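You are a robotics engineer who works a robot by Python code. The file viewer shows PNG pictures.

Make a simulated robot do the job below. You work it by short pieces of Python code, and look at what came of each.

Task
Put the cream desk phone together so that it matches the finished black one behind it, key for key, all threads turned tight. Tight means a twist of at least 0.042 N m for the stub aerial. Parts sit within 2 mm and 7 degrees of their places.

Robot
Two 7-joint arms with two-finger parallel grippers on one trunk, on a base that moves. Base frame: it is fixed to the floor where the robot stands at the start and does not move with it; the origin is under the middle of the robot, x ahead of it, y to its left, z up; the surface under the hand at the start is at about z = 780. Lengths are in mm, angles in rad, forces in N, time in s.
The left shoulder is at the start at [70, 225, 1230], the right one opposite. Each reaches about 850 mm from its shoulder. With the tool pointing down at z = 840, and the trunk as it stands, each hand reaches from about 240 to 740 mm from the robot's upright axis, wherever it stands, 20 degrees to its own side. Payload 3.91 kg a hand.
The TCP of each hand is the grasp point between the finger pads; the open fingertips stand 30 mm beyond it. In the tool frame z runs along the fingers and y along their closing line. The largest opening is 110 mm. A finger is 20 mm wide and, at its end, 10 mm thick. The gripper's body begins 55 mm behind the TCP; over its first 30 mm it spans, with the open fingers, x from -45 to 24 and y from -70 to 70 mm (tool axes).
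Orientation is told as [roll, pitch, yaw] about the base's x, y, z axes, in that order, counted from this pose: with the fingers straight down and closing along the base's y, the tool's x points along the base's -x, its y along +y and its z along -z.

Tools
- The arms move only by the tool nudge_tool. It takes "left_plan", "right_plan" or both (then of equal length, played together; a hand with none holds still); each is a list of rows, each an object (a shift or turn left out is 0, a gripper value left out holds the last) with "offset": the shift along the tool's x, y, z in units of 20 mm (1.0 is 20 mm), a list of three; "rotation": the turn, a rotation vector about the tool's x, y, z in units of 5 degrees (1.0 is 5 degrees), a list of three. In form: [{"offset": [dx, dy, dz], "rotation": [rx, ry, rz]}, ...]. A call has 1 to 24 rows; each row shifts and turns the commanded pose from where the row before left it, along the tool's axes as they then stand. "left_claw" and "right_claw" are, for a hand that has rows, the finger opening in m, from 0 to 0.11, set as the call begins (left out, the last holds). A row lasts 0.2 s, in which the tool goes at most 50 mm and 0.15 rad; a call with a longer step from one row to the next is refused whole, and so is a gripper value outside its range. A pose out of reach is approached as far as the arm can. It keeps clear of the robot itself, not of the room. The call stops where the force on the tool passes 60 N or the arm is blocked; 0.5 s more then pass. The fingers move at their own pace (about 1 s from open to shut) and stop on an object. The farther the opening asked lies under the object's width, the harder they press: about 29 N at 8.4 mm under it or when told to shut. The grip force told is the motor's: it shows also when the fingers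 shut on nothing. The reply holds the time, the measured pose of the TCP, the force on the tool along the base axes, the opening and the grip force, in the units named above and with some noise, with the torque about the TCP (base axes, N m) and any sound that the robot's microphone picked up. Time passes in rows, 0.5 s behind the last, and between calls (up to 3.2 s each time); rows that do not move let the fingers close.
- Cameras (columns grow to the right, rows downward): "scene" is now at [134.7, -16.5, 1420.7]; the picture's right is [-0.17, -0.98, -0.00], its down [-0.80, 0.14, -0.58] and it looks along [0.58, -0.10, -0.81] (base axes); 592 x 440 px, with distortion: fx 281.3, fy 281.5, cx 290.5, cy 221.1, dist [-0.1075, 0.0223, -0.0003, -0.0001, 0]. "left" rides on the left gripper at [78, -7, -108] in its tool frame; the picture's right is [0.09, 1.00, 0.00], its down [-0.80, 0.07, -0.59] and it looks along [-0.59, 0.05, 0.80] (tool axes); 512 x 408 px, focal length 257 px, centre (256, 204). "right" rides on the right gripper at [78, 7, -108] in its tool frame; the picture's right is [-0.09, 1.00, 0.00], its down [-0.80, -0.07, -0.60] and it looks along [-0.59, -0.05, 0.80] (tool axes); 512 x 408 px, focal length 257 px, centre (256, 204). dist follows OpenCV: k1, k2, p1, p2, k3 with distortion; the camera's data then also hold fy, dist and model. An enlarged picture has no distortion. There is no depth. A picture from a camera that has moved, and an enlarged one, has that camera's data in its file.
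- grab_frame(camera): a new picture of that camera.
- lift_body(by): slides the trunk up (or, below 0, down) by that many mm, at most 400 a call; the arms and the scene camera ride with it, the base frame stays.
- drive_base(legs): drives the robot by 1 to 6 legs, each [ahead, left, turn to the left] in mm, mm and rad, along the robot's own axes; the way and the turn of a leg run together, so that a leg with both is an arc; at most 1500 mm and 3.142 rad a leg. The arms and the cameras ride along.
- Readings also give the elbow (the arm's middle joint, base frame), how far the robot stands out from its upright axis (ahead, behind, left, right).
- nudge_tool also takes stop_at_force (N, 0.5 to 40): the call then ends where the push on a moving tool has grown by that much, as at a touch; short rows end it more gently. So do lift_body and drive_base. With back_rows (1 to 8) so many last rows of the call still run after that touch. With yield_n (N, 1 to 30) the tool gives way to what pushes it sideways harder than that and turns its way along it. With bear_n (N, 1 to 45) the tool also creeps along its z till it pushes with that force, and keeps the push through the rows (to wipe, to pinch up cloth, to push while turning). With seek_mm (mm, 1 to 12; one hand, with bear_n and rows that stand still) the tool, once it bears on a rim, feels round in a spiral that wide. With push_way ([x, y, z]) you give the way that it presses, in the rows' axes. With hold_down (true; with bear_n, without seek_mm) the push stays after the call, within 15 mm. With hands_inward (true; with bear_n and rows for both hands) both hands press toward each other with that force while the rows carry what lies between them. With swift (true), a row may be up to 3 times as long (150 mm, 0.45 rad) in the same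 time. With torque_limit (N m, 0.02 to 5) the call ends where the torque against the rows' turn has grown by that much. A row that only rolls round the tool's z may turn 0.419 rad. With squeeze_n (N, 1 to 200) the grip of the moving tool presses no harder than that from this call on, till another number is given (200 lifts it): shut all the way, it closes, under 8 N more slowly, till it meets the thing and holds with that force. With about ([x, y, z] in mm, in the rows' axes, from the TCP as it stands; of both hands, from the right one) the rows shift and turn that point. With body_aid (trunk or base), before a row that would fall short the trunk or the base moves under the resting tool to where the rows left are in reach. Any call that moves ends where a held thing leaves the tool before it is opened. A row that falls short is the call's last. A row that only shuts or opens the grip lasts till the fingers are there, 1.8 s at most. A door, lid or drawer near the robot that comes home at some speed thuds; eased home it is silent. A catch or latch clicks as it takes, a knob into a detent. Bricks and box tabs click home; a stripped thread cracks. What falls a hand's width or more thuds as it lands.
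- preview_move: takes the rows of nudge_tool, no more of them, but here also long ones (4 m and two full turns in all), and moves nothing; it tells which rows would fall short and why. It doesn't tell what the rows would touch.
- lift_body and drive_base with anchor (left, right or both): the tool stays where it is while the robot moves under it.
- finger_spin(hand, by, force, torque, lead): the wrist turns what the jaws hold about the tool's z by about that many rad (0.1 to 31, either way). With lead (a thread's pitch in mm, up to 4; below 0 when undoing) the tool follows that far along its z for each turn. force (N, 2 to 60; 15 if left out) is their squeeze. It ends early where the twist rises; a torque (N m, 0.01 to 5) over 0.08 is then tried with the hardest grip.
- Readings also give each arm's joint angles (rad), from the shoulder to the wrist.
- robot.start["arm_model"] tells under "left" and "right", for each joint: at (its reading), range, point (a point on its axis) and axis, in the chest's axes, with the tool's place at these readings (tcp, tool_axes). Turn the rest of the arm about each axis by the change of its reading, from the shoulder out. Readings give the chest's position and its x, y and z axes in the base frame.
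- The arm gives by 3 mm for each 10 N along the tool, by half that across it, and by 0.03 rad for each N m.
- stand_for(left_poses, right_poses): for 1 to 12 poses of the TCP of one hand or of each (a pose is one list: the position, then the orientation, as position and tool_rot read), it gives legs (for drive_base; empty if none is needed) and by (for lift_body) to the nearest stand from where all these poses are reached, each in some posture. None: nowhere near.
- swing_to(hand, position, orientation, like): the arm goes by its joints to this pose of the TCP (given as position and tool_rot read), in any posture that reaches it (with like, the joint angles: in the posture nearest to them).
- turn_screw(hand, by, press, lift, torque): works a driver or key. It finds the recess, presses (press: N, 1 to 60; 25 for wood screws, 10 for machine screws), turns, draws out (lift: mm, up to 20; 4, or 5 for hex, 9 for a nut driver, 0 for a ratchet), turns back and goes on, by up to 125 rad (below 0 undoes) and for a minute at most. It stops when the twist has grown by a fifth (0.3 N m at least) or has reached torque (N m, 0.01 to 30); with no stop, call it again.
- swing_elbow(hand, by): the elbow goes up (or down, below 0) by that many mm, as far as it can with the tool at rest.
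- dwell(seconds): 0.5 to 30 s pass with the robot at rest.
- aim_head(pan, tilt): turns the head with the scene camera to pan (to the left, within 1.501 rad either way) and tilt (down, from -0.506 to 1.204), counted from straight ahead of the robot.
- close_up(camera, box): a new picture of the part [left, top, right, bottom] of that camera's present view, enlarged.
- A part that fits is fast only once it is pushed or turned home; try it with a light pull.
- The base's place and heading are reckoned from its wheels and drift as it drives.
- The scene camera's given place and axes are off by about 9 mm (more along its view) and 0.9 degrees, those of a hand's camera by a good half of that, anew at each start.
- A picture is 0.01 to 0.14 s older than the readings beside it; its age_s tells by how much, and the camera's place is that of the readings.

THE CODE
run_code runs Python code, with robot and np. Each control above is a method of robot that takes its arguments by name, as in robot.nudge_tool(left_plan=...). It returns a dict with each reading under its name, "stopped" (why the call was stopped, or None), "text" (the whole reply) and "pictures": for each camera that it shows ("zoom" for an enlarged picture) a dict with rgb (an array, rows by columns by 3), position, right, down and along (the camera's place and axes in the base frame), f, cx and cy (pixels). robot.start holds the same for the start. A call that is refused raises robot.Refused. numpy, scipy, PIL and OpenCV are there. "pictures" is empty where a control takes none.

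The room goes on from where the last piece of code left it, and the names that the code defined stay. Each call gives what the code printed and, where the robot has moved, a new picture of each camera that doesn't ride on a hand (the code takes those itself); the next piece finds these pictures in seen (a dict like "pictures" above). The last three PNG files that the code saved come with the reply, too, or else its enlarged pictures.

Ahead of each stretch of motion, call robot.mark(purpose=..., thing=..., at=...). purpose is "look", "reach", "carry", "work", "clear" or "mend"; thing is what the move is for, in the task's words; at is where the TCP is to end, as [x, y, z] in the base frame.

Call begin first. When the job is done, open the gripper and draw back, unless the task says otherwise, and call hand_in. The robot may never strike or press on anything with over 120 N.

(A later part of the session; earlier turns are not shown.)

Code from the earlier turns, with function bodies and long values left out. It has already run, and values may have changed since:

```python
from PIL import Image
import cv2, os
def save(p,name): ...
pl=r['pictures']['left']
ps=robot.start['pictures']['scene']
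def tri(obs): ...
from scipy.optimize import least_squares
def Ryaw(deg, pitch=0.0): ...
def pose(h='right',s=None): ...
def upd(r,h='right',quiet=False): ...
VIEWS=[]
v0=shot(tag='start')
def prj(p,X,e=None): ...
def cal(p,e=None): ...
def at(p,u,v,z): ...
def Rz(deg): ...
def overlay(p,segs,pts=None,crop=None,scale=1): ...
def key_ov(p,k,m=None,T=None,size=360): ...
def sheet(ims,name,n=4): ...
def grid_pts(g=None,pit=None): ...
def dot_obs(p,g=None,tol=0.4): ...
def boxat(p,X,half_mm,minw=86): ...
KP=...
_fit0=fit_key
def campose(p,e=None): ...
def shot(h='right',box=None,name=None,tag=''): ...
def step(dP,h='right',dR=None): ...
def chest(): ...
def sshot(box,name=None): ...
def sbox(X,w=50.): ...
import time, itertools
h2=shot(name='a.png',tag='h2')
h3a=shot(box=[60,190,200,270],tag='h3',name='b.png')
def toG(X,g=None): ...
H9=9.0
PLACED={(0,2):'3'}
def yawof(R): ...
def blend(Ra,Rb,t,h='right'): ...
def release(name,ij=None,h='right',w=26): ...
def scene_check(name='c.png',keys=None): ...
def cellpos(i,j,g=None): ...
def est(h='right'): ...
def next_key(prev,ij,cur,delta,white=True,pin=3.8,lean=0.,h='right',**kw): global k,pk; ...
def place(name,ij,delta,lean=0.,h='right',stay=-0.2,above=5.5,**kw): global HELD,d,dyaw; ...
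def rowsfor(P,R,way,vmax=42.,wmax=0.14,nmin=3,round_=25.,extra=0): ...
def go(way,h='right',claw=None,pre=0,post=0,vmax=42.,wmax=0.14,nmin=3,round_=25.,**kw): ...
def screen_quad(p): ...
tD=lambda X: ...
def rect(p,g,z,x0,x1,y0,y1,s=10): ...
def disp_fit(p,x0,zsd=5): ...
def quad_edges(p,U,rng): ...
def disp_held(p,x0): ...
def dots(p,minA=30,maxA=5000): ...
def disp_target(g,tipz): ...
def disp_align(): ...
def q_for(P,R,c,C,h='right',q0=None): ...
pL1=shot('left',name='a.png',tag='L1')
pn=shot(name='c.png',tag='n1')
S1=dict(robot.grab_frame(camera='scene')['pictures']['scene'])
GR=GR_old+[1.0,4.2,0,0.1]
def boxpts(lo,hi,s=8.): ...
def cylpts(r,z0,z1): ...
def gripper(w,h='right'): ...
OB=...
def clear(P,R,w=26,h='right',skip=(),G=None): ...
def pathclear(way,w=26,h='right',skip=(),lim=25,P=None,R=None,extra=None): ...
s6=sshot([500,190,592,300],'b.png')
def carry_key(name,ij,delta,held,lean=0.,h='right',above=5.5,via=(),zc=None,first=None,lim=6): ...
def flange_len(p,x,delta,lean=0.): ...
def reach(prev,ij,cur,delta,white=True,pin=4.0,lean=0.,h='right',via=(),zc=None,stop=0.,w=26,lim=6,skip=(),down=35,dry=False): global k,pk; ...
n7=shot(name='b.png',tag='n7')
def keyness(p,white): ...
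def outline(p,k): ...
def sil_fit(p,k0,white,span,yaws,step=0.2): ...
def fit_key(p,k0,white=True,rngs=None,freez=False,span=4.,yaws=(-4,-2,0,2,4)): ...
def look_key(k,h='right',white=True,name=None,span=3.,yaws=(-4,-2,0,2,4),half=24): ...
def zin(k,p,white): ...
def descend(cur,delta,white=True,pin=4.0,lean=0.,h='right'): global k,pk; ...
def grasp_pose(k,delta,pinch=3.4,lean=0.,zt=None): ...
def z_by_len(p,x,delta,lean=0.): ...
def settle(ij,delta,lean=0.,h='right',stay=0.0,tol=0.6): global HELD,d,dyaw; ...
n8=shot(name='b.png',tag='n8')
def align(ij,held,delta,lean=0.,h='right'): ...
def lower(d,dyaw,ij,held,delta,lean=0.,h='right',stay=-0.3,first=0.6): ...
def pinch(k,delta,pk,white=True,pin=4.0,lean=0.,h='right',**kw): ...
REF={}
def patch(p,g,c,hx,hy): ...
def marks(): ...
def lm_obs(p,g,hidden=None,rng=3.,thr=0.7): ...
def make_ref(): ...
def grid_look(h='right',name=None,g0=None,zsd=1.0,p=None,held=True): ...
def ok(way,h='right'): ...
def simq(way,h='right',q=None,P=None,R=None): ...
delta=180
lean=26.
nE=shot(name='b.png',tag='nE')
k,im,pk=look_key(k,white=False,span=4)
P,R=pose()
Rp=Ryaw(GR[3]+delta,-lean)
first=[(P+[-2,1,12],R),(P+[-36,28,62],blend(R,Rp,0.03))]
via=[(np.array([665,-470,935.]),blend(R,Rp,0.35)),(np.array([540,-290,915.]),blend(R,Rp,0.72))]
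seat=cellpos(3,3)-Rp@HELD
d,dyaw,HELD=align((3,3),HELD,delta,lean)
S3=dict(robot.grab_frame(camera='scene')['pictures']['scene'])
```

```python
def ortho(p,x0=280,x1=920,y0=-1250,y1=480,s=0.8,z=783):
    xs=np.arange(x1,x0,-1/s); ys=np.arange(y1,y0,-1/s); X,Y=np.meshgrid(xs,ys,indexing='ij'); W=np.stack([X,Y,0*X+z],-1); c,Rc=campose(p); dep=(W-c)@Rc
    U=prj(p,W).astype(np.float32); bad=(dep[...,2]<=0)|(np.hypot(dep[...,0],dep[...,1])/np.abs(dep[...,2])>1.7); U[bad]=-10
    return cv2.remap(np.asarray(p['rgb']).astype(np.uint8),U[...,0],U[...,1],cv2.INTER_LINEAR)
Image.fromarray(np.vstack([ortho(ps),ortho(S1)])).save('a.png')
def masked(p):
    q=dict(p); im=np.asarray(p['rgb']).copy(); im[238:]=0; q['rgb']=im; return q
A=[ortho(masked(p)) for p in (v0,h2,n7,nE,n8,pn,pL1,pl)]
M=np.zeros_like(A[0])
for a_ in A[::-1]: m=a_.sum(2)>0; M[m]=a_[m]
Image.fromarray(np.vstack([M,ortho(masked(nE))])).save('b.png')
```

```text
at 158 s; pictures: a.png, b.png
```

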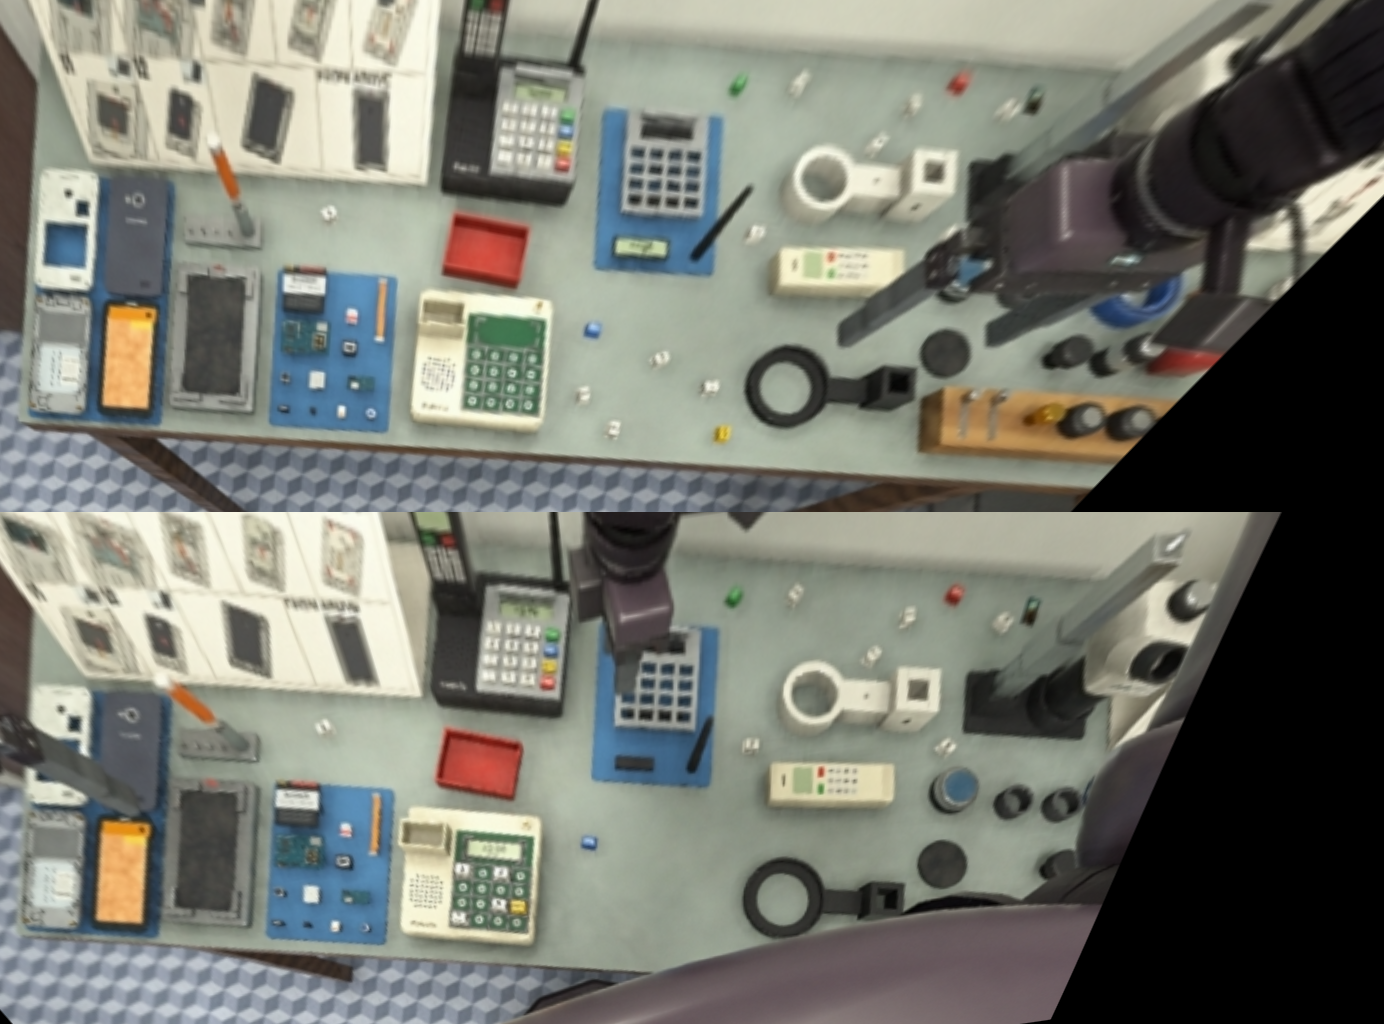

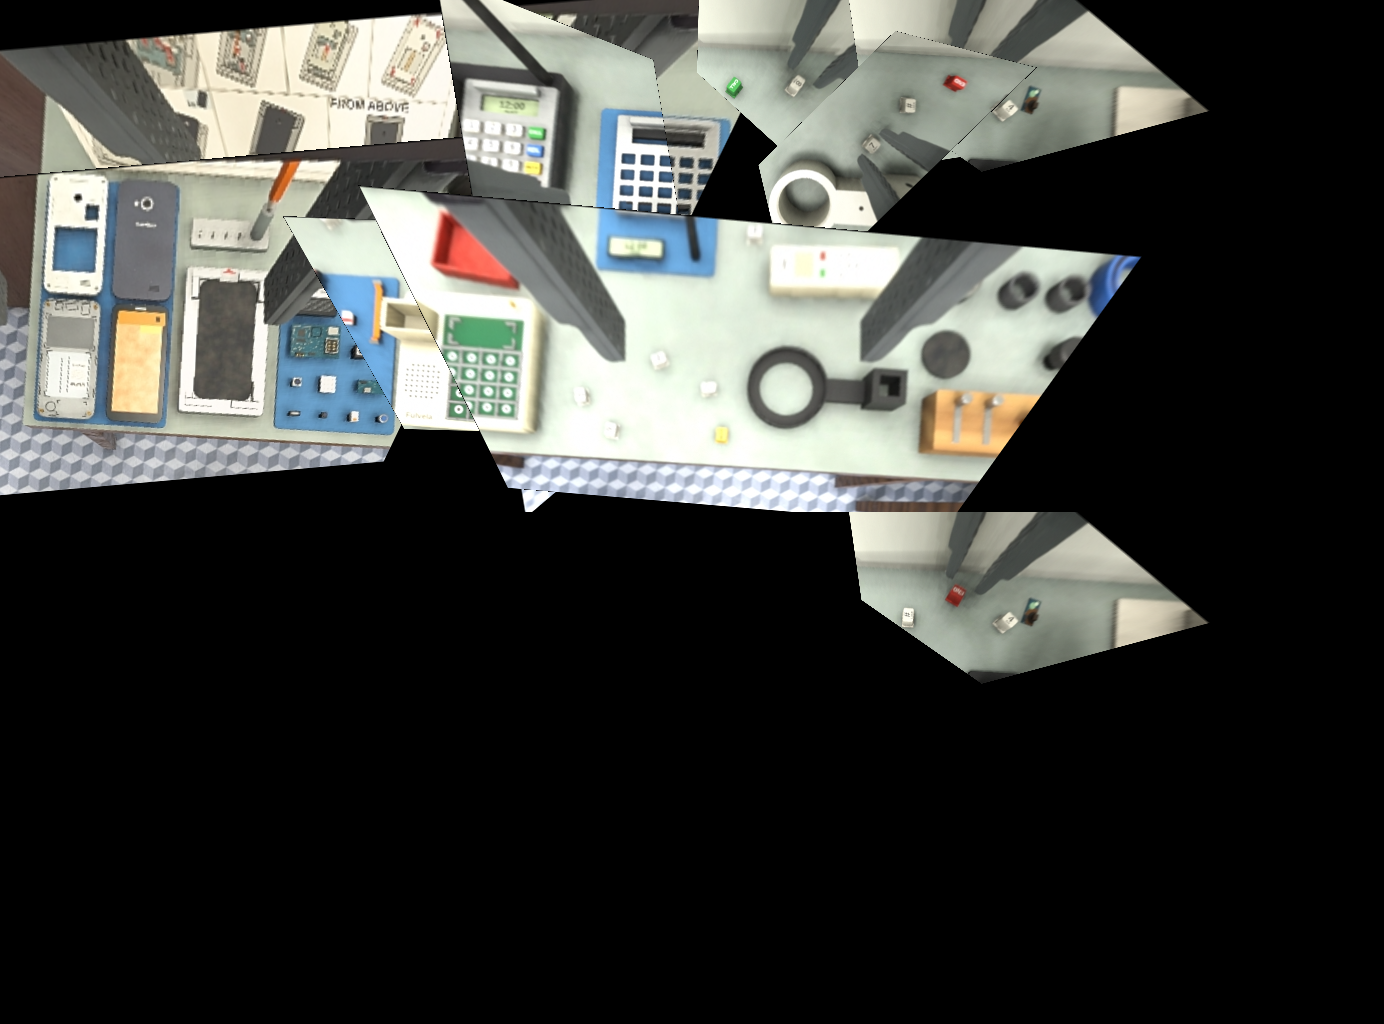

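```python
SV=[p for p in VIEWS if p['hand']=='scene']
for i,p in enumerate(SV):
    if p['f']<1600 : print(i,p['t'],round(p['f']),p['cx'],p['cy'],end=' | ')
robot.mark(purpose='look',thing='key 4',at=pose()[0].tolist())
r=upd(robot.aim_head(pan=-0.25,tilt=0.95),quiet=True)
p10=[p for p in SV if abs(p['t']-9.9)<0.3]; print(len(p10))
save(p10[3],'a.png'); pm=[p for p in SV if abs(p['t']-147)<1.0]; save(pm[-1],'b.png'); Image.fromarray(cv2.resize(np.asarray(s6['rgb']),None,fx=1,fy=1)).save('c.png')
```

```text
2 9.9 1328 -501.1 529.7 | 3 9.9 852 -461.6 311.1 | 4 9.9 1113 216.7 408.4 | 11 65.4 1221 -33.7 226.6 | 15 83.4 860 -245.4 146.0 | 16 83.4 1092 197.9 282.0 | 17 83.4 610 -162.1 75.3 | 18 83.4 563 617.2 156.2 | 30 83.4 1110 -768.2 137.1 | 31 83.4 1279 -5.1 425.9 | 32 83.4 1118 1294.1 270.9 | 33 87.9 1008 -653.5 124.4 | 40 147.2 763 -330.4 255.7 | 41 147.2 831 -435.1 -58.2 | 42 147.2 876 233.5 321.5 | 43 156.8 1149 -182.1 419.8 | 45 158.0 548 -77.3 116.9 | 46 158.0 940 210.7 173.8 | 5
at 160 s; pictures: scene, a.png, b.png, c.png
```

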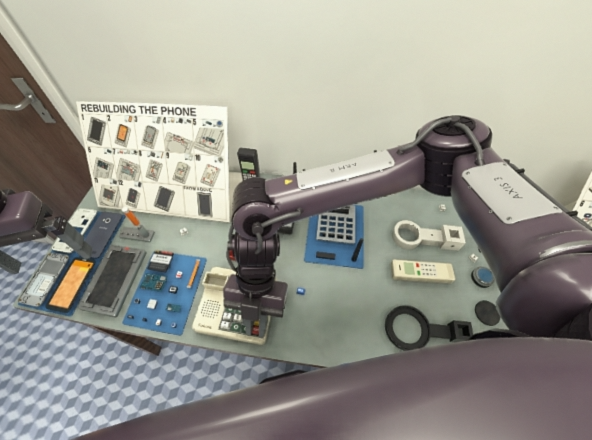

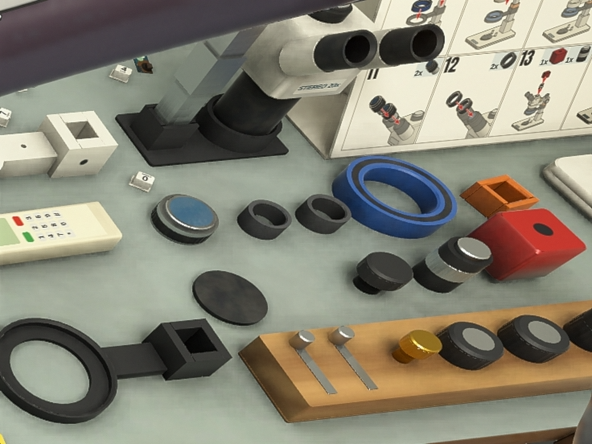

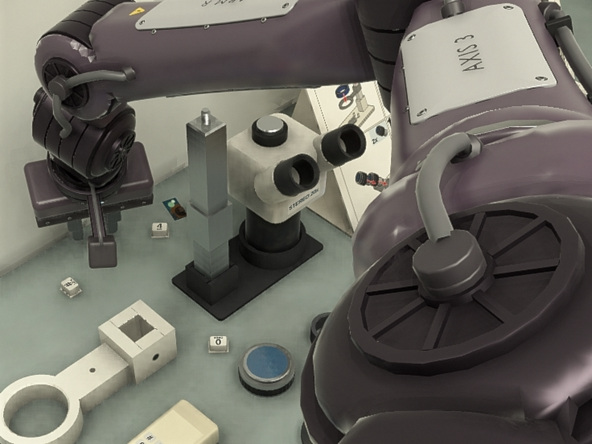

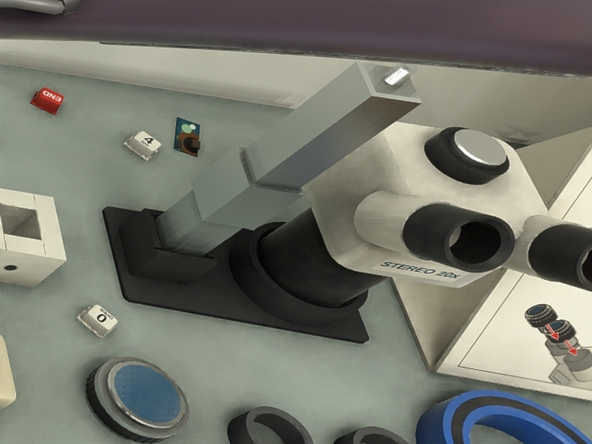

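```python
pp=pm[-1]
print('plate',[at(s6,u,v,784).round(0) for u,v in[(104,208),(124,298),(367,340)]],[at(pp,u,v,784).round(0) for u,v in[(171,280),(220,318),(323,248)]])
print('cup base near',at(pp,274,268,784).round(0),'sock',[at(pp,u,v,784).round(0) for u,v in[(186,287),(210,307),(238,291)]])
print('eyepiece',tri([(cal(p10[3]),358,47),(cal(s6),476,246)]),tri([(cal(p10[3]),427,43),(cal(pp),350,139)]))
print('head corner',tri([(cal(p10[3]),345,92),(cal(s6),458,283)]))
print('mirror',at(s6,143,392,797),at(s6,143,392,793),tri([(cal(p10[3]),190,212),(cal(s6),143,392)]),tri([(cal(h3a),72,190),(cal(s6),143,392)]))
def boxsegs(c0,hs,yw,z0=781):
    V=np.array([[a*hs[0],b*hs[1],0] for a,b in[(1,1),(1,-1),(-1,-1),(-1,1)]])@Rz(yw).T+[c0[0],c0[1],0]; lo=V+[0,0,z0]; hi=V+[0,0,c0[2]+hs[2]]
    return [(lo[i],lo[i-1]) for i in range(4)]+[(hi[i],hi[i-1]) for i in range(4)]+[(lo[i],hi[i]) for i in range(4)]
def circ(c,r,z): return [((c[0]+r*np.cos(a),c[1]+r*np.sin(a),z),(c[0]+r*np.cos(a+.3),c[1]+r*np.sin(a+.3),z)) for a in np.arange(0,6.3,.3)]
sg=boxsegs((681,-758,780),(12.5,12.5,195),-3)+boxsegs((680,-835,780),(36,38,150),-3,865)+circ((587,-722),26,790)+circ((680,-835),36,800)
sheet([overlay(s6,sg),overlay(pp,sg)],'a.png')
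```

```text
plate [array([ 717., -730.,  784.]), array([ 644., -724.,  784.]), array([ 637., -873.,  784.])] [array([ 719., -730.,  784.]), array([ 647., -727.,  784.]), array([ 636., -871.,  784.])]
cup base near [ 654. -814.  784.] sock [array([ 701., -734.,  784.]), array([ 665., -731.,  784.]), array([ 659., -765.,  784.])]
eyepiece (array([ 602.518, -787.922,  950.557]), [0.8, 0.8]) (array([ 605.31 , -858.959,  945.03 ]), [3.41, 3.41])
head corner (array([ 623.091, -848.907,  878.717]), [4.51, 4.51])
mirror [ 569.996 -707.997  797.   ] [ 571.974 -710.909  793.   ] (array([ 563.14 , -702.1  ,  806.334]), [2.39, 2.39]) (array([ 565.701, -708.001,  801.982]), [3.85, 3.85])
at 160 s; pictures: a.png
```

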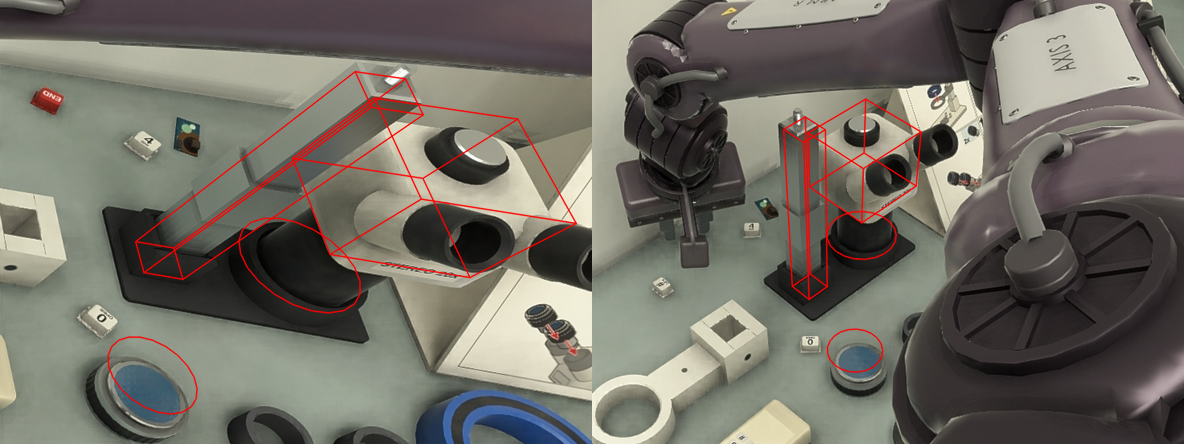

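```python
OB['column']=((682,-757,780),(13.5,13.5,212),-3); OB['scope']=((678,-836,780),(42,43,160),-3); OB['eye']=((618,-825,922),(32,52,44),-3); OB['mirror']=((571,-711,780),(21,21,20),10); OB['foot']=((679,-800,780),(38,74,6),-3); OB['sock']=((682,-757,780),(21,24,30),-3); OB['slide']=((797,-806,780),(14,9,8),0)
c,C=chest()
def grasp_pose(k,delta,pinch=3.4,lean=0.,zt=None):
    R=Ryaw(k[3]+delta,-lean); zt=k[2] if zt is None else zt; s=np.sign(lean)
    xl=(1.3 if delta%180==0 else 0.3) if lean==0 else s*min(7.0,1+abs(lean)*0.4)
    tip=np.array([k[0],k[1],zt+H9-pinch+(0 if lean==0 else (10-abs(xl))*np.sin(np.radians(abs(lean))))])
    return tip-R@np.array([xl,0,30.]),R
for n,dls in(('4',(0,90,270)),('0',(0,90,180,270)),('#',(0,180,270))):
  for dl in dls:
    for lean in(-12,0,8,14,22):
        Pg,Rg=grasp_pose(KP[n],dl,3.6,lean); cl=clear(Pg,Rg,20 if dl%180 else 24); cl={a:round(v) for a,v in cl.items() if v<16}
        if min(list(cl.values())+[99])>0:
            q,e,mg=q_for(Pg,Rg,c,C); print(n,dl,lean,'yaw',round(yawof(Rg)),cl,'q7',q[6].round(2),round(e),round(mg,2))
```

```text
4 0 0 yaw -46 {'wall': 3, 'scope': 2, 'slide': 7} q7 2.48 0 0.19
0 90 0 yaw -136 {'column': 3, 'mirror': 11, 'eye': 14, 'foot': 9} q7 -2.02 0 0.42
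0 90 8 yaw -136 {'column': 2, 'mirror': 11, 'foot': 10} q7 -1.99 0 0.25
0 90 14 yaw -136 {'column': 2, 'mirror': 10, 'foot': 9} q7 -1.95 0 0.18
0 90 22 yaw -136 {'column': 2, 'mirror': 11, 'foot': 10} q7 -1.89 0 0.12
0 180 0 yaw -46 {'column': 7, 'mirror': 6, 'block': 6, 'eye': 12} q7 2.68 0 0.32
0 180 8 yaw -46 {'mirror': 6, 'block': 6} q7 2.74 0 0.27
0 180 14 yaw -46 {'mirror': 6, 'block': 6} q7 2.76 0 0.24
0 180 22 yaw -46 {'mirror': 5, 'block': 5} q7 2.78 0 0.22
0 270 -12 yaw 44 {'column': 2, 'mirror': 11, 'eye': 12, 'foot': 10} q7 1.18 0 0.2
0 270 0 yaw 44 {'column': 3, 'mirror': 11, 'eye': 12, 'foot': 10} q7 1.12 0 0.42
0 270 8 yaw 44 {'column': 2, 'mirror': 12, 'eye': 4, 'foot': 9} q7 1.11 0 0.63
# 0 -12 yaw 87 {'wall': 4} q7 0.35 0 0.26
# 0 0 yaw 87 {'wall': 4} q7 0.25 0 0.31
# 0 8 yaw 87 {'wall': 4} q7 0.19 0 0.33
# 0 14 yaw 87 {'wall': 4} q7 0.14 0 0.35
# 0 22 yaw 87 {'wall': 4} q7 0.1 0 0.4
# 180 -12 yaw -93 {'wall': 4} q7 2.05 0 0.38
# 180 0 yaw -93 {'wall': 4} q7 1.98 0 0.37
# 180 8 yaw -93 {'wall': 4} q7 1.94 0 0.38
# 180 14 yaw -93 {'wall': 4} q7 1.92 0 0.38
# 180 22 yaw -93 {'wall': 4} q7 1.91 0 0.37
# 270 0 yaw -3 {'wall': 10} q7 1.81 0 0.3
# 270 8 yaw -3 {} q7 1.83 0 0.38
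# 270 14 yaw -3 {} q7 1.85 0 0.48
# 270 22 yaw -3 {} q7 1.89 0 0.68
at 160 s; pictures: none, as the robot has not moved
```

```python
OB['scope']=((676,-836,780),(37,41,158),-3)
def gp(k,dl,pin,lean,xl,roll=0.):
    R=Ryaw(k[3]+dl,-lean); tip=np.array([k[0],k[1],k[2]+H9-pin+(10-xl)*np.sin(np.radians(lean))]); return tip-R@np.array([xl,0,30.]),R
for dl,lean,xl in itertools.product((0,8,16),(0,4,7,10),(-3,1)):
    Pg,Rg=gp(KP['4'],dl,3.8,lean,xl); print(dl,lean,xl,{a:round(v) for a,v in clear(Pg,Rg,23).items() if v<18})
for yaw in(355,350,345,340):
    for lean in(0,7): q,e,mg=q_for(cellpos(1,0)+[0,0,40],Ryaw(yaw,-lean),c,C); print(yaw,lean,q.round(2),round(e),round(mg,2))
```

```text
0 0 -3 {'wall': 6, 'scope': 7, 'slide': 11}
0 0 1 {'wall': 3, 'scope': 9, 'slide': 7}
0 4 -3 {'wall': 10, 'scope': 6, 'slide': 11}
0 4 1 {'wall': 8, 'scope': 6, 'slide': 7}
0 7 -3 {'wall': 14, 'column': 14, 'scope': 6, 'slide': 11}
0 7 1 {'wall': 11, 'column': 17, 'scope': 6, 'slide': 7}
0 10 -3 {'wall': 17, 'column': 6, 'scope': 6, 'slide': 11}
0 10 1 {'wall': 14, 'column': 9, 'scope': 6, 'slide': 8}
8 0 -3 {'wall': 9, 'column': 17, 'scope': 10, 'slide': 9}
8 0 1 {'wall': 6, 'column': 17, 'scope': 13, 'slide': 5}
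8 4 -3 {'wall': 15, 'column': 17, 'scope': 2, 'slide': 9}
8 4 1 {'wall': 11, 'column': 17, 'scope': 6, 'slide': 5}
8 7 -3 {'column': 12, 'scope': 2, 'slide': 9}
8 7 1 {'wall': 15, 'column': 15, 'scope': 2, 'slide': 5}
8 10 -3 {'column': 4, 'scope': 2, 'slide': 9}
8 10 1 {'column': 6, 'scope': 2, 'slide': 5}
16 0 -3 {'wall': 10, 'column': 5, 'scope': 15, 'slide': 6}
16 0 1 {'wall': 6, 'column': 5, 'slide': 3}
16 4 -3 {'wall': 15, 'column': 5, 'scope': 7, 'slide': 6}
16 4 1 {'wall': 12, 'column': 5, 'scope': 10, 'slide': 3}
16 7 -3 {'column': 5, 'scope': 1, 'slide': 6}
16 7 1 {'wall': 16, 'column': 5, 'scope': 4, 'slide': 3}
16 10 -3 {'column': 0, 'scope': -3, 'slide': 7}
16 10 1 {'column': 4, 'scope': -1, 'slide': 3}
355 0 [ 1.7  -0.1  -2.08  1.69 -1.03  0.07 -2.52] 0 0.3
355 7 [ 1.67 -0.14 -2.05  1.69 -1.14 -0.05 -2.47] 0 0.26
350 0 [ 1.67 -0.08 -2.05  1.68 -1.08  0.05 -2.46] 0 0.32
350 7 [ 1.66 -0.14 -2.04  1.68 -1.16 -0.05 -2.39] 0 0.26
345 0 [ 1.64 -0.07 -2.02  1.67 -1.1   0.03 -2.39] 0 0.33
345 7 [ 1.65 -0.15 -2.03  1.67 -1.18 -0.05 -2.31] 0 0.26
340 0 [ 1.63 -0.06 -2.01  1.67 -1.12  0.02 -2.31] 0 0.34
340 7 [ 1.65 -0.15 -2.03  1.66 -1.19 -0.04 -2.23] 0 0.25
at 160 s; pictures: none, as the robot has not moved
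```

```python
cur='0'; delta=180; lean=10.; Pg,Rg=grasp_pose(KP[cur],delta,3.8,lean); P,R=pose()
via=[(np.array([480,-420,895.]),blend(R,Rg,0.5)),(Pg+[-28,62,72],blend(R,Rg,0.96))]
simq([(P+[0,0,25],R)]+via+[(Pg+[0,0,45],Rg),(Pg+[0,0,20],Rg)])
im=reach('key END',(3,3),cur,delta,pin=3.8,lean=lean,via=via,stop=20,w=24,down=25,lim=5)
n0=shot(name='b.png',tag='n0'); sheet([im],'a.png')
def scene_check(name='c.png'):
    g,p=make_ref(); out=[]
    for ij,n in PLACED.items():
        k0=np.r_[cellpos(*ij,g),g[3]]; wh=not any(a in n for a in('MUTE','RDL','CALL','END'))
        k,m,r_=_fit0(p,k0,white=wh if wh else None,rngs=(0.8,0.5,0.4)); out.append('%s %s %.1f'%(n[-4:],(toG(k[:3],g)-toG(k0[:3],g))[:2].round(1),k[3]-g[3]))
    print('   ','; '.join(out)); Image.fromarray(cv2.resize(np.asarray(p['rgb']),None,fx=1.6,fy=1.6,interpolation=cv2.INTER_CUBIC)).save(name); return p
def make_ref():
    p=sshot(sbox(GR[:3]+[14,22,0],84)); g=GR.copy(); p2=sshot(sbox(GR[:3]+[0,0,4],60))
    for rng_ in(6.,1.5):
        d=dot_obs(p2,g); lm=lm_obs(p2,g,rng=rng_)
        def f(x):
            gg=np.r_[x[:2],GR[2],x[2]]; return np.concatenate([(prj(p2,grid_pts(gg)[d[:,0].astype(int)])-d[:,1:]).ravel()]+[prj(p2,c@Rz(gg[3]).T+gg[:3])-u for n,c,u,_ in lm])
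        s=least_squares(f,g[[0,1,3]],loss='soft_l1'); g[[0,1,3]]=s.x
    print('   ref',g.round(2),len(d),len(lm),np.abs(s.fun).max().round(1))
    for n,(c,hx,hy) in marks().items():
        if n in REF: continue
        T,ins=patch(p2,g,c,hx,hy)
        if not ins: T,ins=patch(p,g,c,hx,hy)
        if ins: REF[n]=(c,hx,hy,T)
    return g,p2
scene_check()
```

```text
joint margins [1.57 0.73 0.78 0.   0.25 1.66 0.2 ] end [ 1.21  1.68 -1.69  1.74 -1.02 -0.2   2.75]
   clearance {'column': 25, 'mirror': 15, 'block': 12, 'eye': 20}
   at the grasp {'column': 25, 'mirror': 6, 'block': 6, 'eye': 20, 'foot': 18}
PREVIEW: right hand would fall short: row 12 (row 12: joint 3, 4 at its end (1 is at the shoulder); short by 5.0 mm and 0.052 rad; another posture of the arm reaches the last pose; with body_aid the robot looks for a place from which the rows are in reach)
Traceback (most recent call last):
  File "code111", line 5, in <module>
    im=reach('key END',(3,3),cur,delta,pin=3.8,lean=lean,via=via,stop=20,w=24,down=25,lim=5)
  File "code85", line 12, in reach
    assert good
           ^^^^
AssertionError
at 160 s; pictures: scene
```

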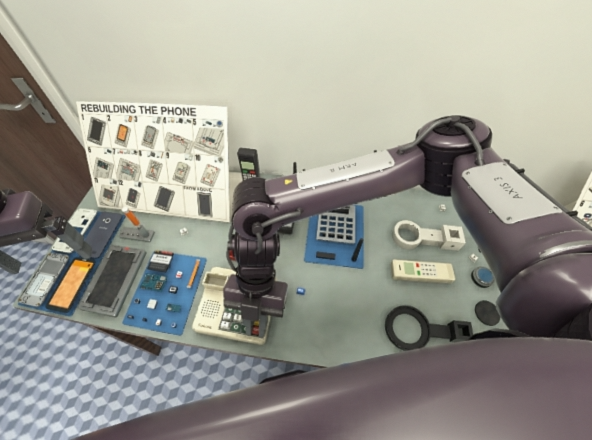

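```python
def scene_check(name='c.png'):
    g,p=make_ref(); out=[]
    for ij,n in PLACED.items():
        k0=np.r_[cellpos(*ij,g),g[3]]; wh=not any(a in n for a in('MUTE','RDL','CALL','END'))
        k,m,r_=_fit0(p,k0,white=wh if wh else None,rngs=(0.8,0.5,0.4)); out.append('%s %s %.1f'%(n[-4:],(toG(k[:3],g)-toG(k0[:3],g))[:2].round(1),k[3]-g[3]))
    print('   ','; '.join(out)); Image.fromarray(cv2.resize(np.asarray(p['rgb']),None,fx=1.6,fy=1.6,interpolation=cv2.INTER_CUBIC)).save(name); return p
def make_ref():
    p=sshot(sbox(GR[:3]+[14,22,0],84)); g=GR.copy(); p2=sshot(sbox(GR[:3]+[0,0,4],60))
    for rng_ in(6.,1.5):
        d=dot_obs(p2,g); lm=lm_obs(p2,g,rng=rng_)
        def f(x):
            gg=np.r_[x[:2],GR[2],x[2]]; return np.concatenate([(prj(p2,grid_pts(gg)[d[:,0].astype(int)])-d[:,1:]).ravel()]+[prj(p2,c@Rz(gg[3]).T+gg[:3])-u for n,c,u,_ in lm])
        s=least_squares(f,g[[0,1,3]],loss='soft_l1'); g[[0,1,3]]=s.x
    print('   ref',g.round(2),len(d),len(lm),np.abs(s.fun).max().round(1))
    for n,(c,hx,hy) in marks().items():
        if n in REF: continue
        T,ins=patch(p2,g,c,hx,hy)
        if not ins: T,ins=patch(p,g,c,hx,hy)
        if ins: REF[n]=(c,hx,hy,T)
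    return g,p2
via=[(np.array([590,-400,945.]),blend(R,Rg,0.5)),(Pg+[-8,50,78],blend(R,Rg,0.95))]
simq([(P+[0,0,25],R)]+via+[(Pg+[0,0,45],Rg),(Pg+[0,0,20],Rg)])
im=reach('key END',(3,3),cur,delta,pin=3.8,lean=lean,via=via,stop=20,w=24,down=25,lim=5)
n0=shot(name='b.png',tag='n0'); sheet([im],'a.png'); scene_check()
```

```text
joint margins [1.57 0.73 0.78 0.26 0.25 1.76 0.25] end [ 1.3   1.68 -1.78  1.74 -1.03 -0.21  2.75]
   clearance {'column': 25, 'aerial': 18, 'mirror': 15, 'block': 12, 'eye': 20}
   at the grasp {'column': 25, 'mirror': 6, 'block': 6, 'eye': 20, 'foot': 18}
t 166.7 right [626.9, -699.6, 837.0] [ -0.29 -10.08 -45.95] w 24.0 grip 0.0 F [-0.4, 0.5, 0.0] q [ 1.1   1.69 -1.59  1.77 -1.02 -0.21  2.77] STOP: None
    ["right joints allow a turn about the tool's z of: [0.175, -5.76]"]
   err [ 1.12  1.81 -0.48]
   key [ 624.95 -700.77  781.    133.93] moved [-1.04  0.85 -0.    0.15] res 0.065 n 44
   ref [ 431.04 -138.92  810.     -4.57] 6 9 0.4
    3 [-0.1  0.3] 0.6; ey 1 [0.1 0.1] 0.7; MUTE [0.1 0.1] 0.9; ey * [ 0.1 -0. ] 0.4; ey 9 [0.1 0. ] 0.4; ey 2 [0.3 0. ] 0.2; ey 7 [0.1 0.4] 0.9; ey 8 [0.2 0. ] 0.7; CALL [ 0.4 -0.1] -1.0;  END [-0.1 -0.2] 1.0
at 167 s; pictures: scene, b.png, a.png, c.png
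```

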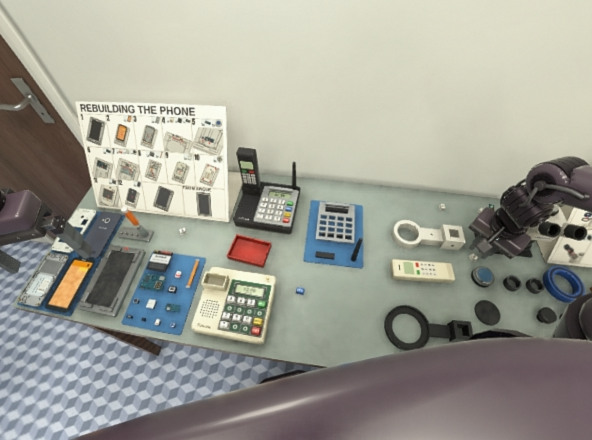

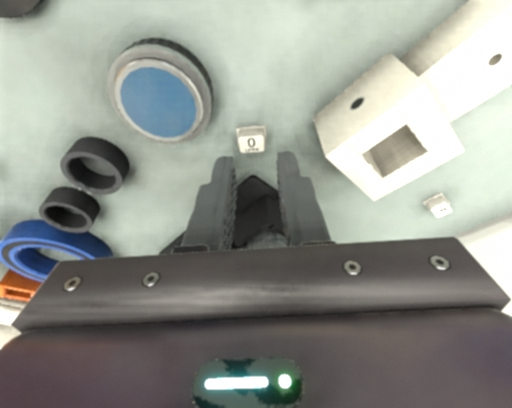

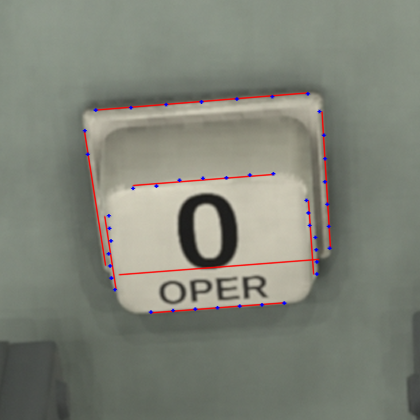

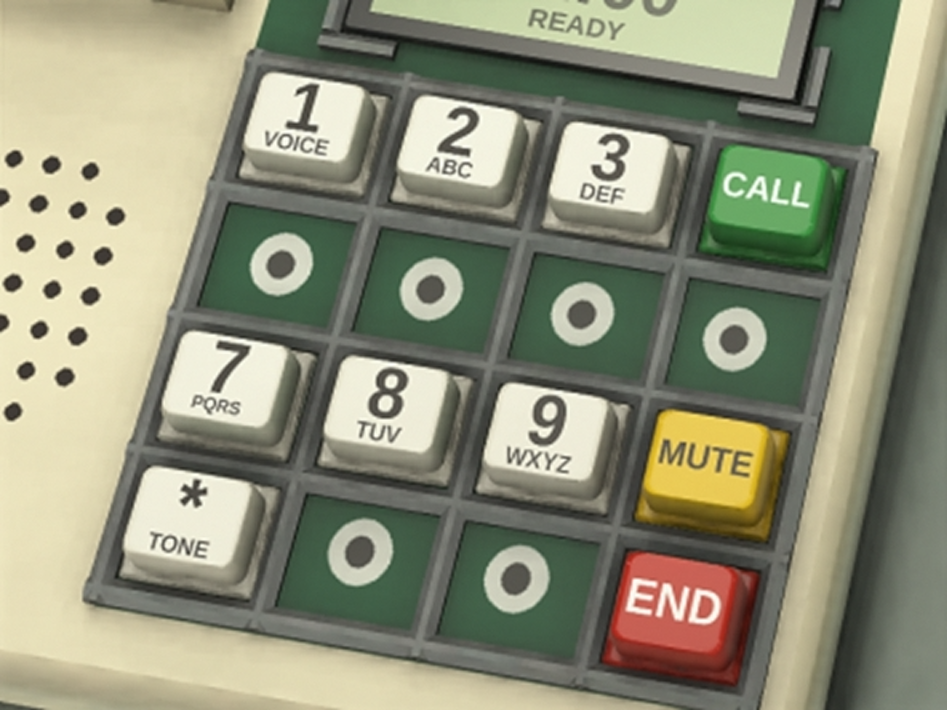

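```python
shot(box=[0,125,190,305],name='b.png'); 
print('len',pose()[1]@z_by_len(pk,pose()[1].T@(k[:3]-pose()[0]),delta,lean))
im=descend(cur,delta,pin=3.9,lean=lean); HELD,im2=pinch(k,delta,pk,pin=3.9,lean=lean); sheet([im,im2],'a.png')
```

```text
len [ 1.025 -1.288 -2.588]
t 167.8 right [625.6, -700.9, 818.1] [  0.34  -9.85 -45.89] w 24.0 grip 0.1 F [-0.4, 0.5, 0.2] q [ 1.07  1.67 -1.62  1.74 -0.95 -0.2   2.76] STOP: None
    ["right joints allow a turn about the tool's z of: [0.175, -5.76]"]
   err [ 0.85 -0.34  0.72]
   key [ 625.48 -700.24  781.    133.92] moved [ 0.53  0.52  0.   -0.01] res 0.064 n 45
   length says table at 778.68 correct [ 0.24  0.23 -1.76] w 15.9 grip 11.9 za,zb -36.38 -34.9 t 168.8
   held [ 6.29  0.   35.23] tilt,twist [-0.73  0.1 ] res 0.05 10
   along sight: by length 0.16 by side shift 0.67 -> held [ 6.22  0.   35.37]
at 169 s; pictures: scene, b.png, a.png
```

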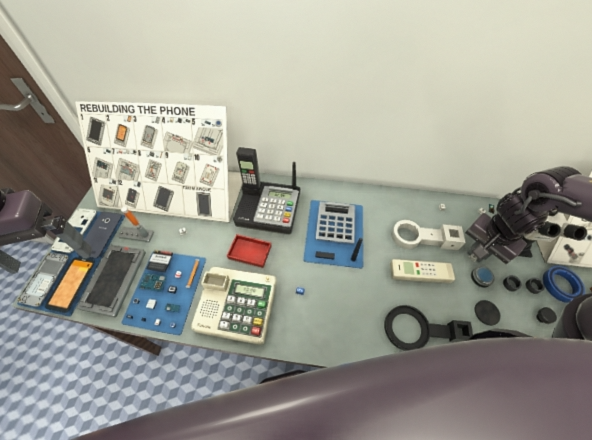

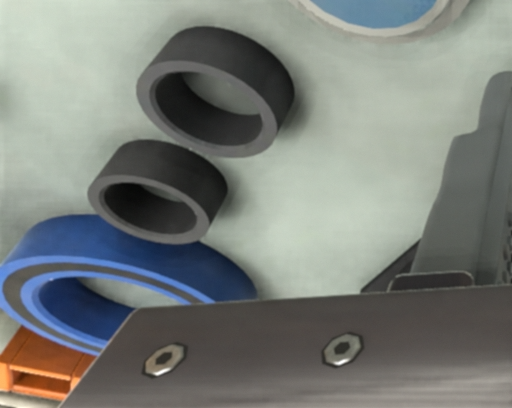

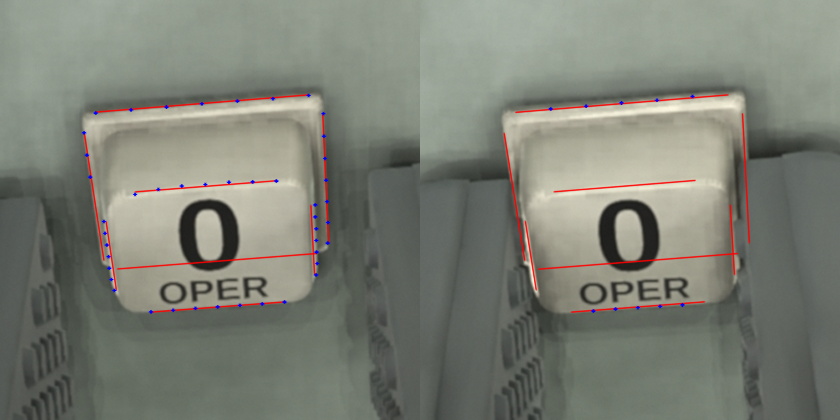

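```python
def dropgap(held,lean,clr=0.7):
    s=np.sin(np.radians(lean)); c_=np.cos(np.radians(lean)); return 9.0+clr-((held[0]-10*np.sign(lean))*s+(held[2]-30)*c_)
def settle_drop(ij,delta,lean=0.,h='right',tol=0.55):
    global HELD,d,dyaw
    gap=dropgap(HELD,lean); print('   release gap',round(gap,2))
    for it in range(3):
        if not(np.abs(d[:2]).max()<4.5 and -18<d[2]<-2.5 and abs(dyaw)<3): print('NOT LOWERED'); return
        if it and np.abs(d[:2]).max()<tol and -0.9<d[2]+gap<0.55: return
        P,R=pose(h); dz=d[2]+gap; Rn=Rz(dyaw)@R if abs(dyaw)>0.5 else None; dl=np.r_[d[:2]*(0.95 if it==0 else 0.8),0]+(0 if Rn is None else (R-Rn)@HELD)
        n=max(1,int(np.ceil(abs(dz)/1.6))); rows=[step(dl+[0,0,dz/n],h,Rn)]+[step([0,0,dz/n],h)]*(n-1)
        r=upd(robot.nudge_tool(**{h+'_plan':rows},stop_at_force=2.5),h,quiet=True); print('   lowered',pose(h)[0],r[h+'_force'],'touch' if r['stopped'] else 'no touch',r['t'])
        d,dyaw,HELD=align(ij,HELD,delta,lean,h)
        if r['stopped']: return
P,R=pose(); Rp=Ryaw(GR[3]+delta,-lean)
first=[(P+[0,0,34],R),(P+[-8,50,85],blend(R,Rp,0.05))]; via=[(np.array([590,-400,950.]),blend(R,Rp,0.5))]
carry_key('key 0',(3,1),delta,HELD,lean=lean,first=first,via=via,above=11.5,zc=880,lim=4)
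d,dyaw,HELD=align((3,1),HELD,delta,lean); settle_drop((3,1),delta,lean)
```

```text
clearance {'column': 25, 'aerial': 25, 'mirror': 10, 'block': 9, 'eye': 20, 'foot': 17}
t 174.6 right [406.8, -125.6, 858.1] [ -0.11  -9.8  175.21] w 15.8 grip 11.1 F [0.3, 0.0, 0.0] q [ 1.49  0.07 -1.87  1.77 -1.2   0.    0.53] STOP: None
    ["right joints allow a turn about the tool's z of: [2.443, -3.84]"]
   err [ 2.97 -0.81 -0.01]
   grid [ 432.27 -137.91  810.7    -4.66] vs [ 0.32  0.04  0.7  -0.08] sd [0.05 0.02 0.09 0.04] dots 4 ribs 48 marks 12 mark res 0.13
   held [ 6.83 -0.   35.26] tilt,twist [ 0.54 -0.13] res 0.023 10
   to seat [ -3.39   0.88 -10.78] yaw 0.28 len shift [-0.1 -0.   0.3]
   release gap 5.07
   lowered [ 401.2 -124.1  852.1] [0.0, -0.1, 0.6] no touch 175.9
   grid [ 431.6  -137.73  810.52   -4.64] vs [-0.35  0.22  0.52 -0.06] sd [0.05 0.02 0.09 0.04] dots 4 ribs 37 marks 12 mark res 0.13
   held [ 6.83  0.   35.26] tilt,twist [ 0.48 -0.12] res 0.021 10
   to seat [ 1.54 -0.45 -4.97] yaw 0.29 len shift [-0.1 -0.   0.2]
   lowered [ 402.3 -125.1  851.7] [-0.2, 0.0, 0.6] no touch 176.5
   grid [ 431.48 -138.01  809.61   -4.63] vs [-0.47 -0.06 -0.39 -0.05] sd [0.05 0.02 0.1  0.05] dots 4 ribs 25 marks 12 mark res 0.13
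   held [ 6.83 -0.   35.26] tilt,twist [ 0.46 -0.12] res 0.02 10
   to seat [ 0.32  0.27 -5.48] yaw 0.3 len shift [-0.1 -0.   0.2]
at 177 s; pictures: scene, a.png
```

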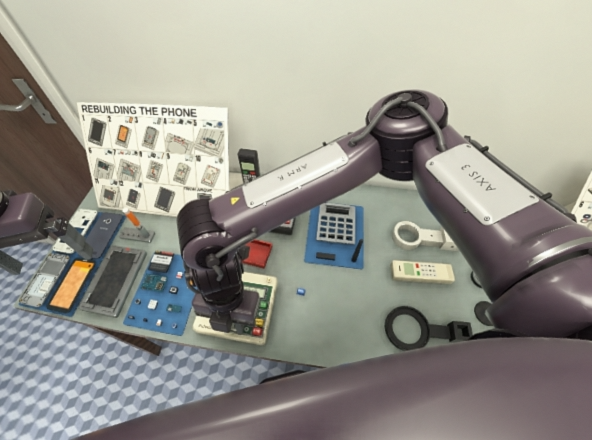

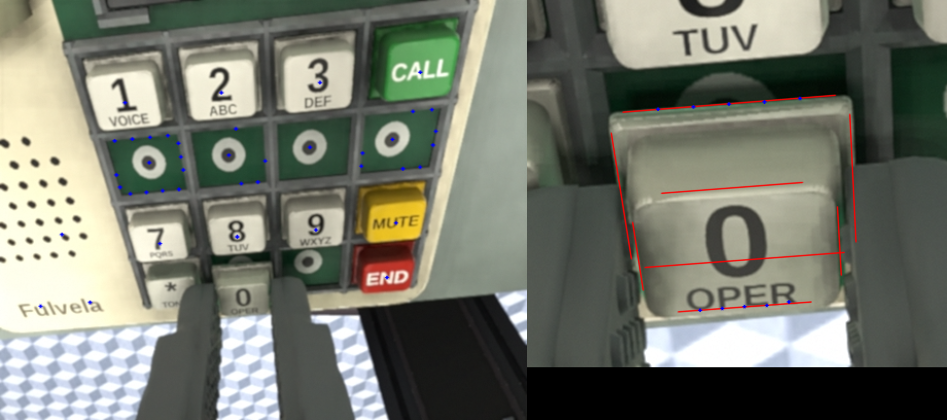

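```python
def drop_look(name,ij,h='right',w=24,white=True):
    release(name,None,h,w); g,im=grid_look(h,held=False); PLACED[ij]=name
    p0={'hand':h}; p0['TP'],p0['TR']=pose(h); k0=np.r_[cellpos(*ij,g),g[3]]; p=shot(h,box=boxat(p0,k0[:3]+[0,0,4],24),tag='dropped')
    sheet([cv2.resize(im,(int(420*im.shape[1]/im.shape[0]),420)),key_ov(p,k0,None,size=420)],'a.png')
drop_look('key 0',(3,1))
```

```text
grid [ 431.55 -137.93  809.67   -4.61] vs [-0.4   0.02 -0.33 -0.03] sd [0.05 0.02 0.09 0.05] dots 4 ribs 47 marks 12 mark res 0.15
at 177 s; pictures: scene, a.png
```

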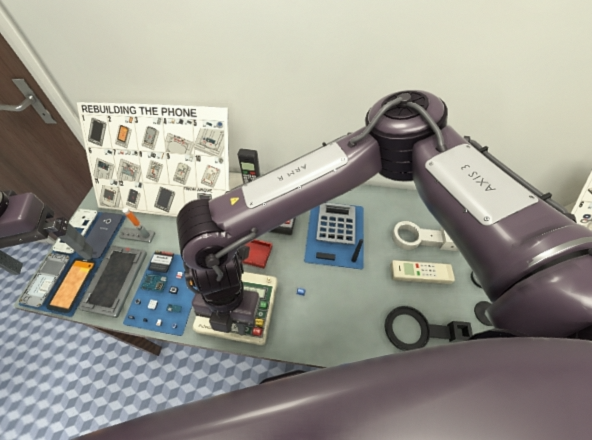

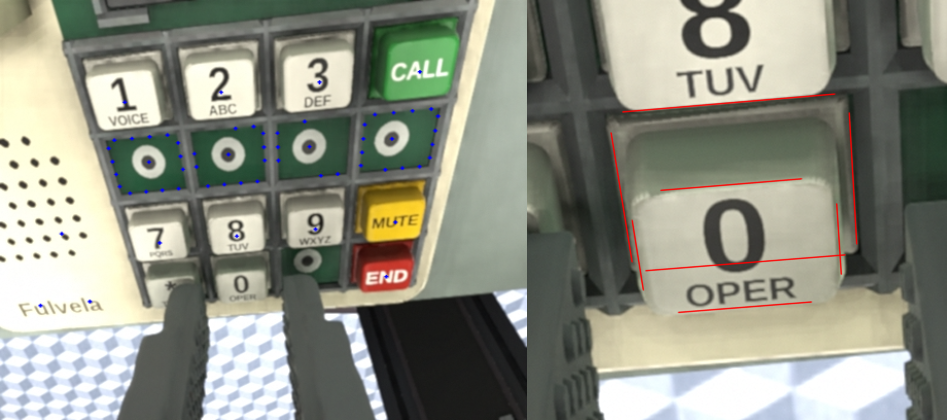

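```python
cur='#'; delta=270; lean=0.; Pg,Rg=grasp_pose(KP[cur],delta,3.6,lean); P,R=pose()
via=[(np.array([600,-380,935.]),blend(R,Rg,0.5)),(Pg+[-35,30,62],blend(R,Rg,0.97))]
simq([(P+[0,0,25],R)]+via+[(Pg+[0,0,30],Rg),(Pg,Rg)])
im=reach(None,None,cur,delta,pin=3.6,via=via,stop=1.5,w=24,down=28,lim=6)
nH=shot(name='b.png',tag='nH'); scene_check()
HELD,im2=pinch(k,delta,pk,pin=3.6); sheet([im,im2],'a.png')
```

```text
joint margins [1.23 0.47 0.65 0.39 0.17 1.75 1.09] end [ 1.37  0.98 -1.9   0.79 -1.13  0.26  1.85]
   clearance {'wall': 10, 'aerial': 13}
   at the grasp {'wall': 10}
t 183.1 right [787.5, -655.2, 818.4] [-0.29 -0.23 -3.38] w 24.1 grip 0.1 F [0.3, 0.2, -0.6] q [ 1.38  1.02 -1.87  0.86 -1.14  0.21  1.87] STOP: None
    ["right joints allow a turn about the tool's z of: [1.222, -5.061]"]
   err [-0.31 -1.24  0.5 ]
   key [ 786.46 -655.78  781.     86.73] moved [-1.05 -1.84  0.   -0.02] res 0.071 n 44
   ref [ 431.13 -138.91  810.     -4.57] 5 11 0.2
    3 [-0.1  0.3] 0.4; ey 1 [0.1 0.1] 0.8; MUTE [0.2 0.1] 0.8; ey * [ 0.1 -0. ] 0.3; ey 9 [0.1 0. ] 0.1; ey 2 [0.2 0. ] 0.1; ey 7 [0.1 0.4] 0.8; ey 8 [0.2 0. ] 0.7; CALL [ 0.4 -0.1] -1.0;  END [-0.2 -0.1] -0.4; ey 0 [0.1 0.3] 0.8
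   length says table at 777.3 correct [-0.04 -0.72 -3.5 ] w 12.1 grip 10.5 za,zb -35.4 -34.1 t 184.4
   held [ 0.86 -0.   34.88] tilt,twist [-0.49  0.1 ] res 0.206 10
   along sight: by length -0.43 by side shift 1.68 -> held [ 0.81  0.   34.97]
at 184 s; pictures: scene, b.png, c.png, a.png
```

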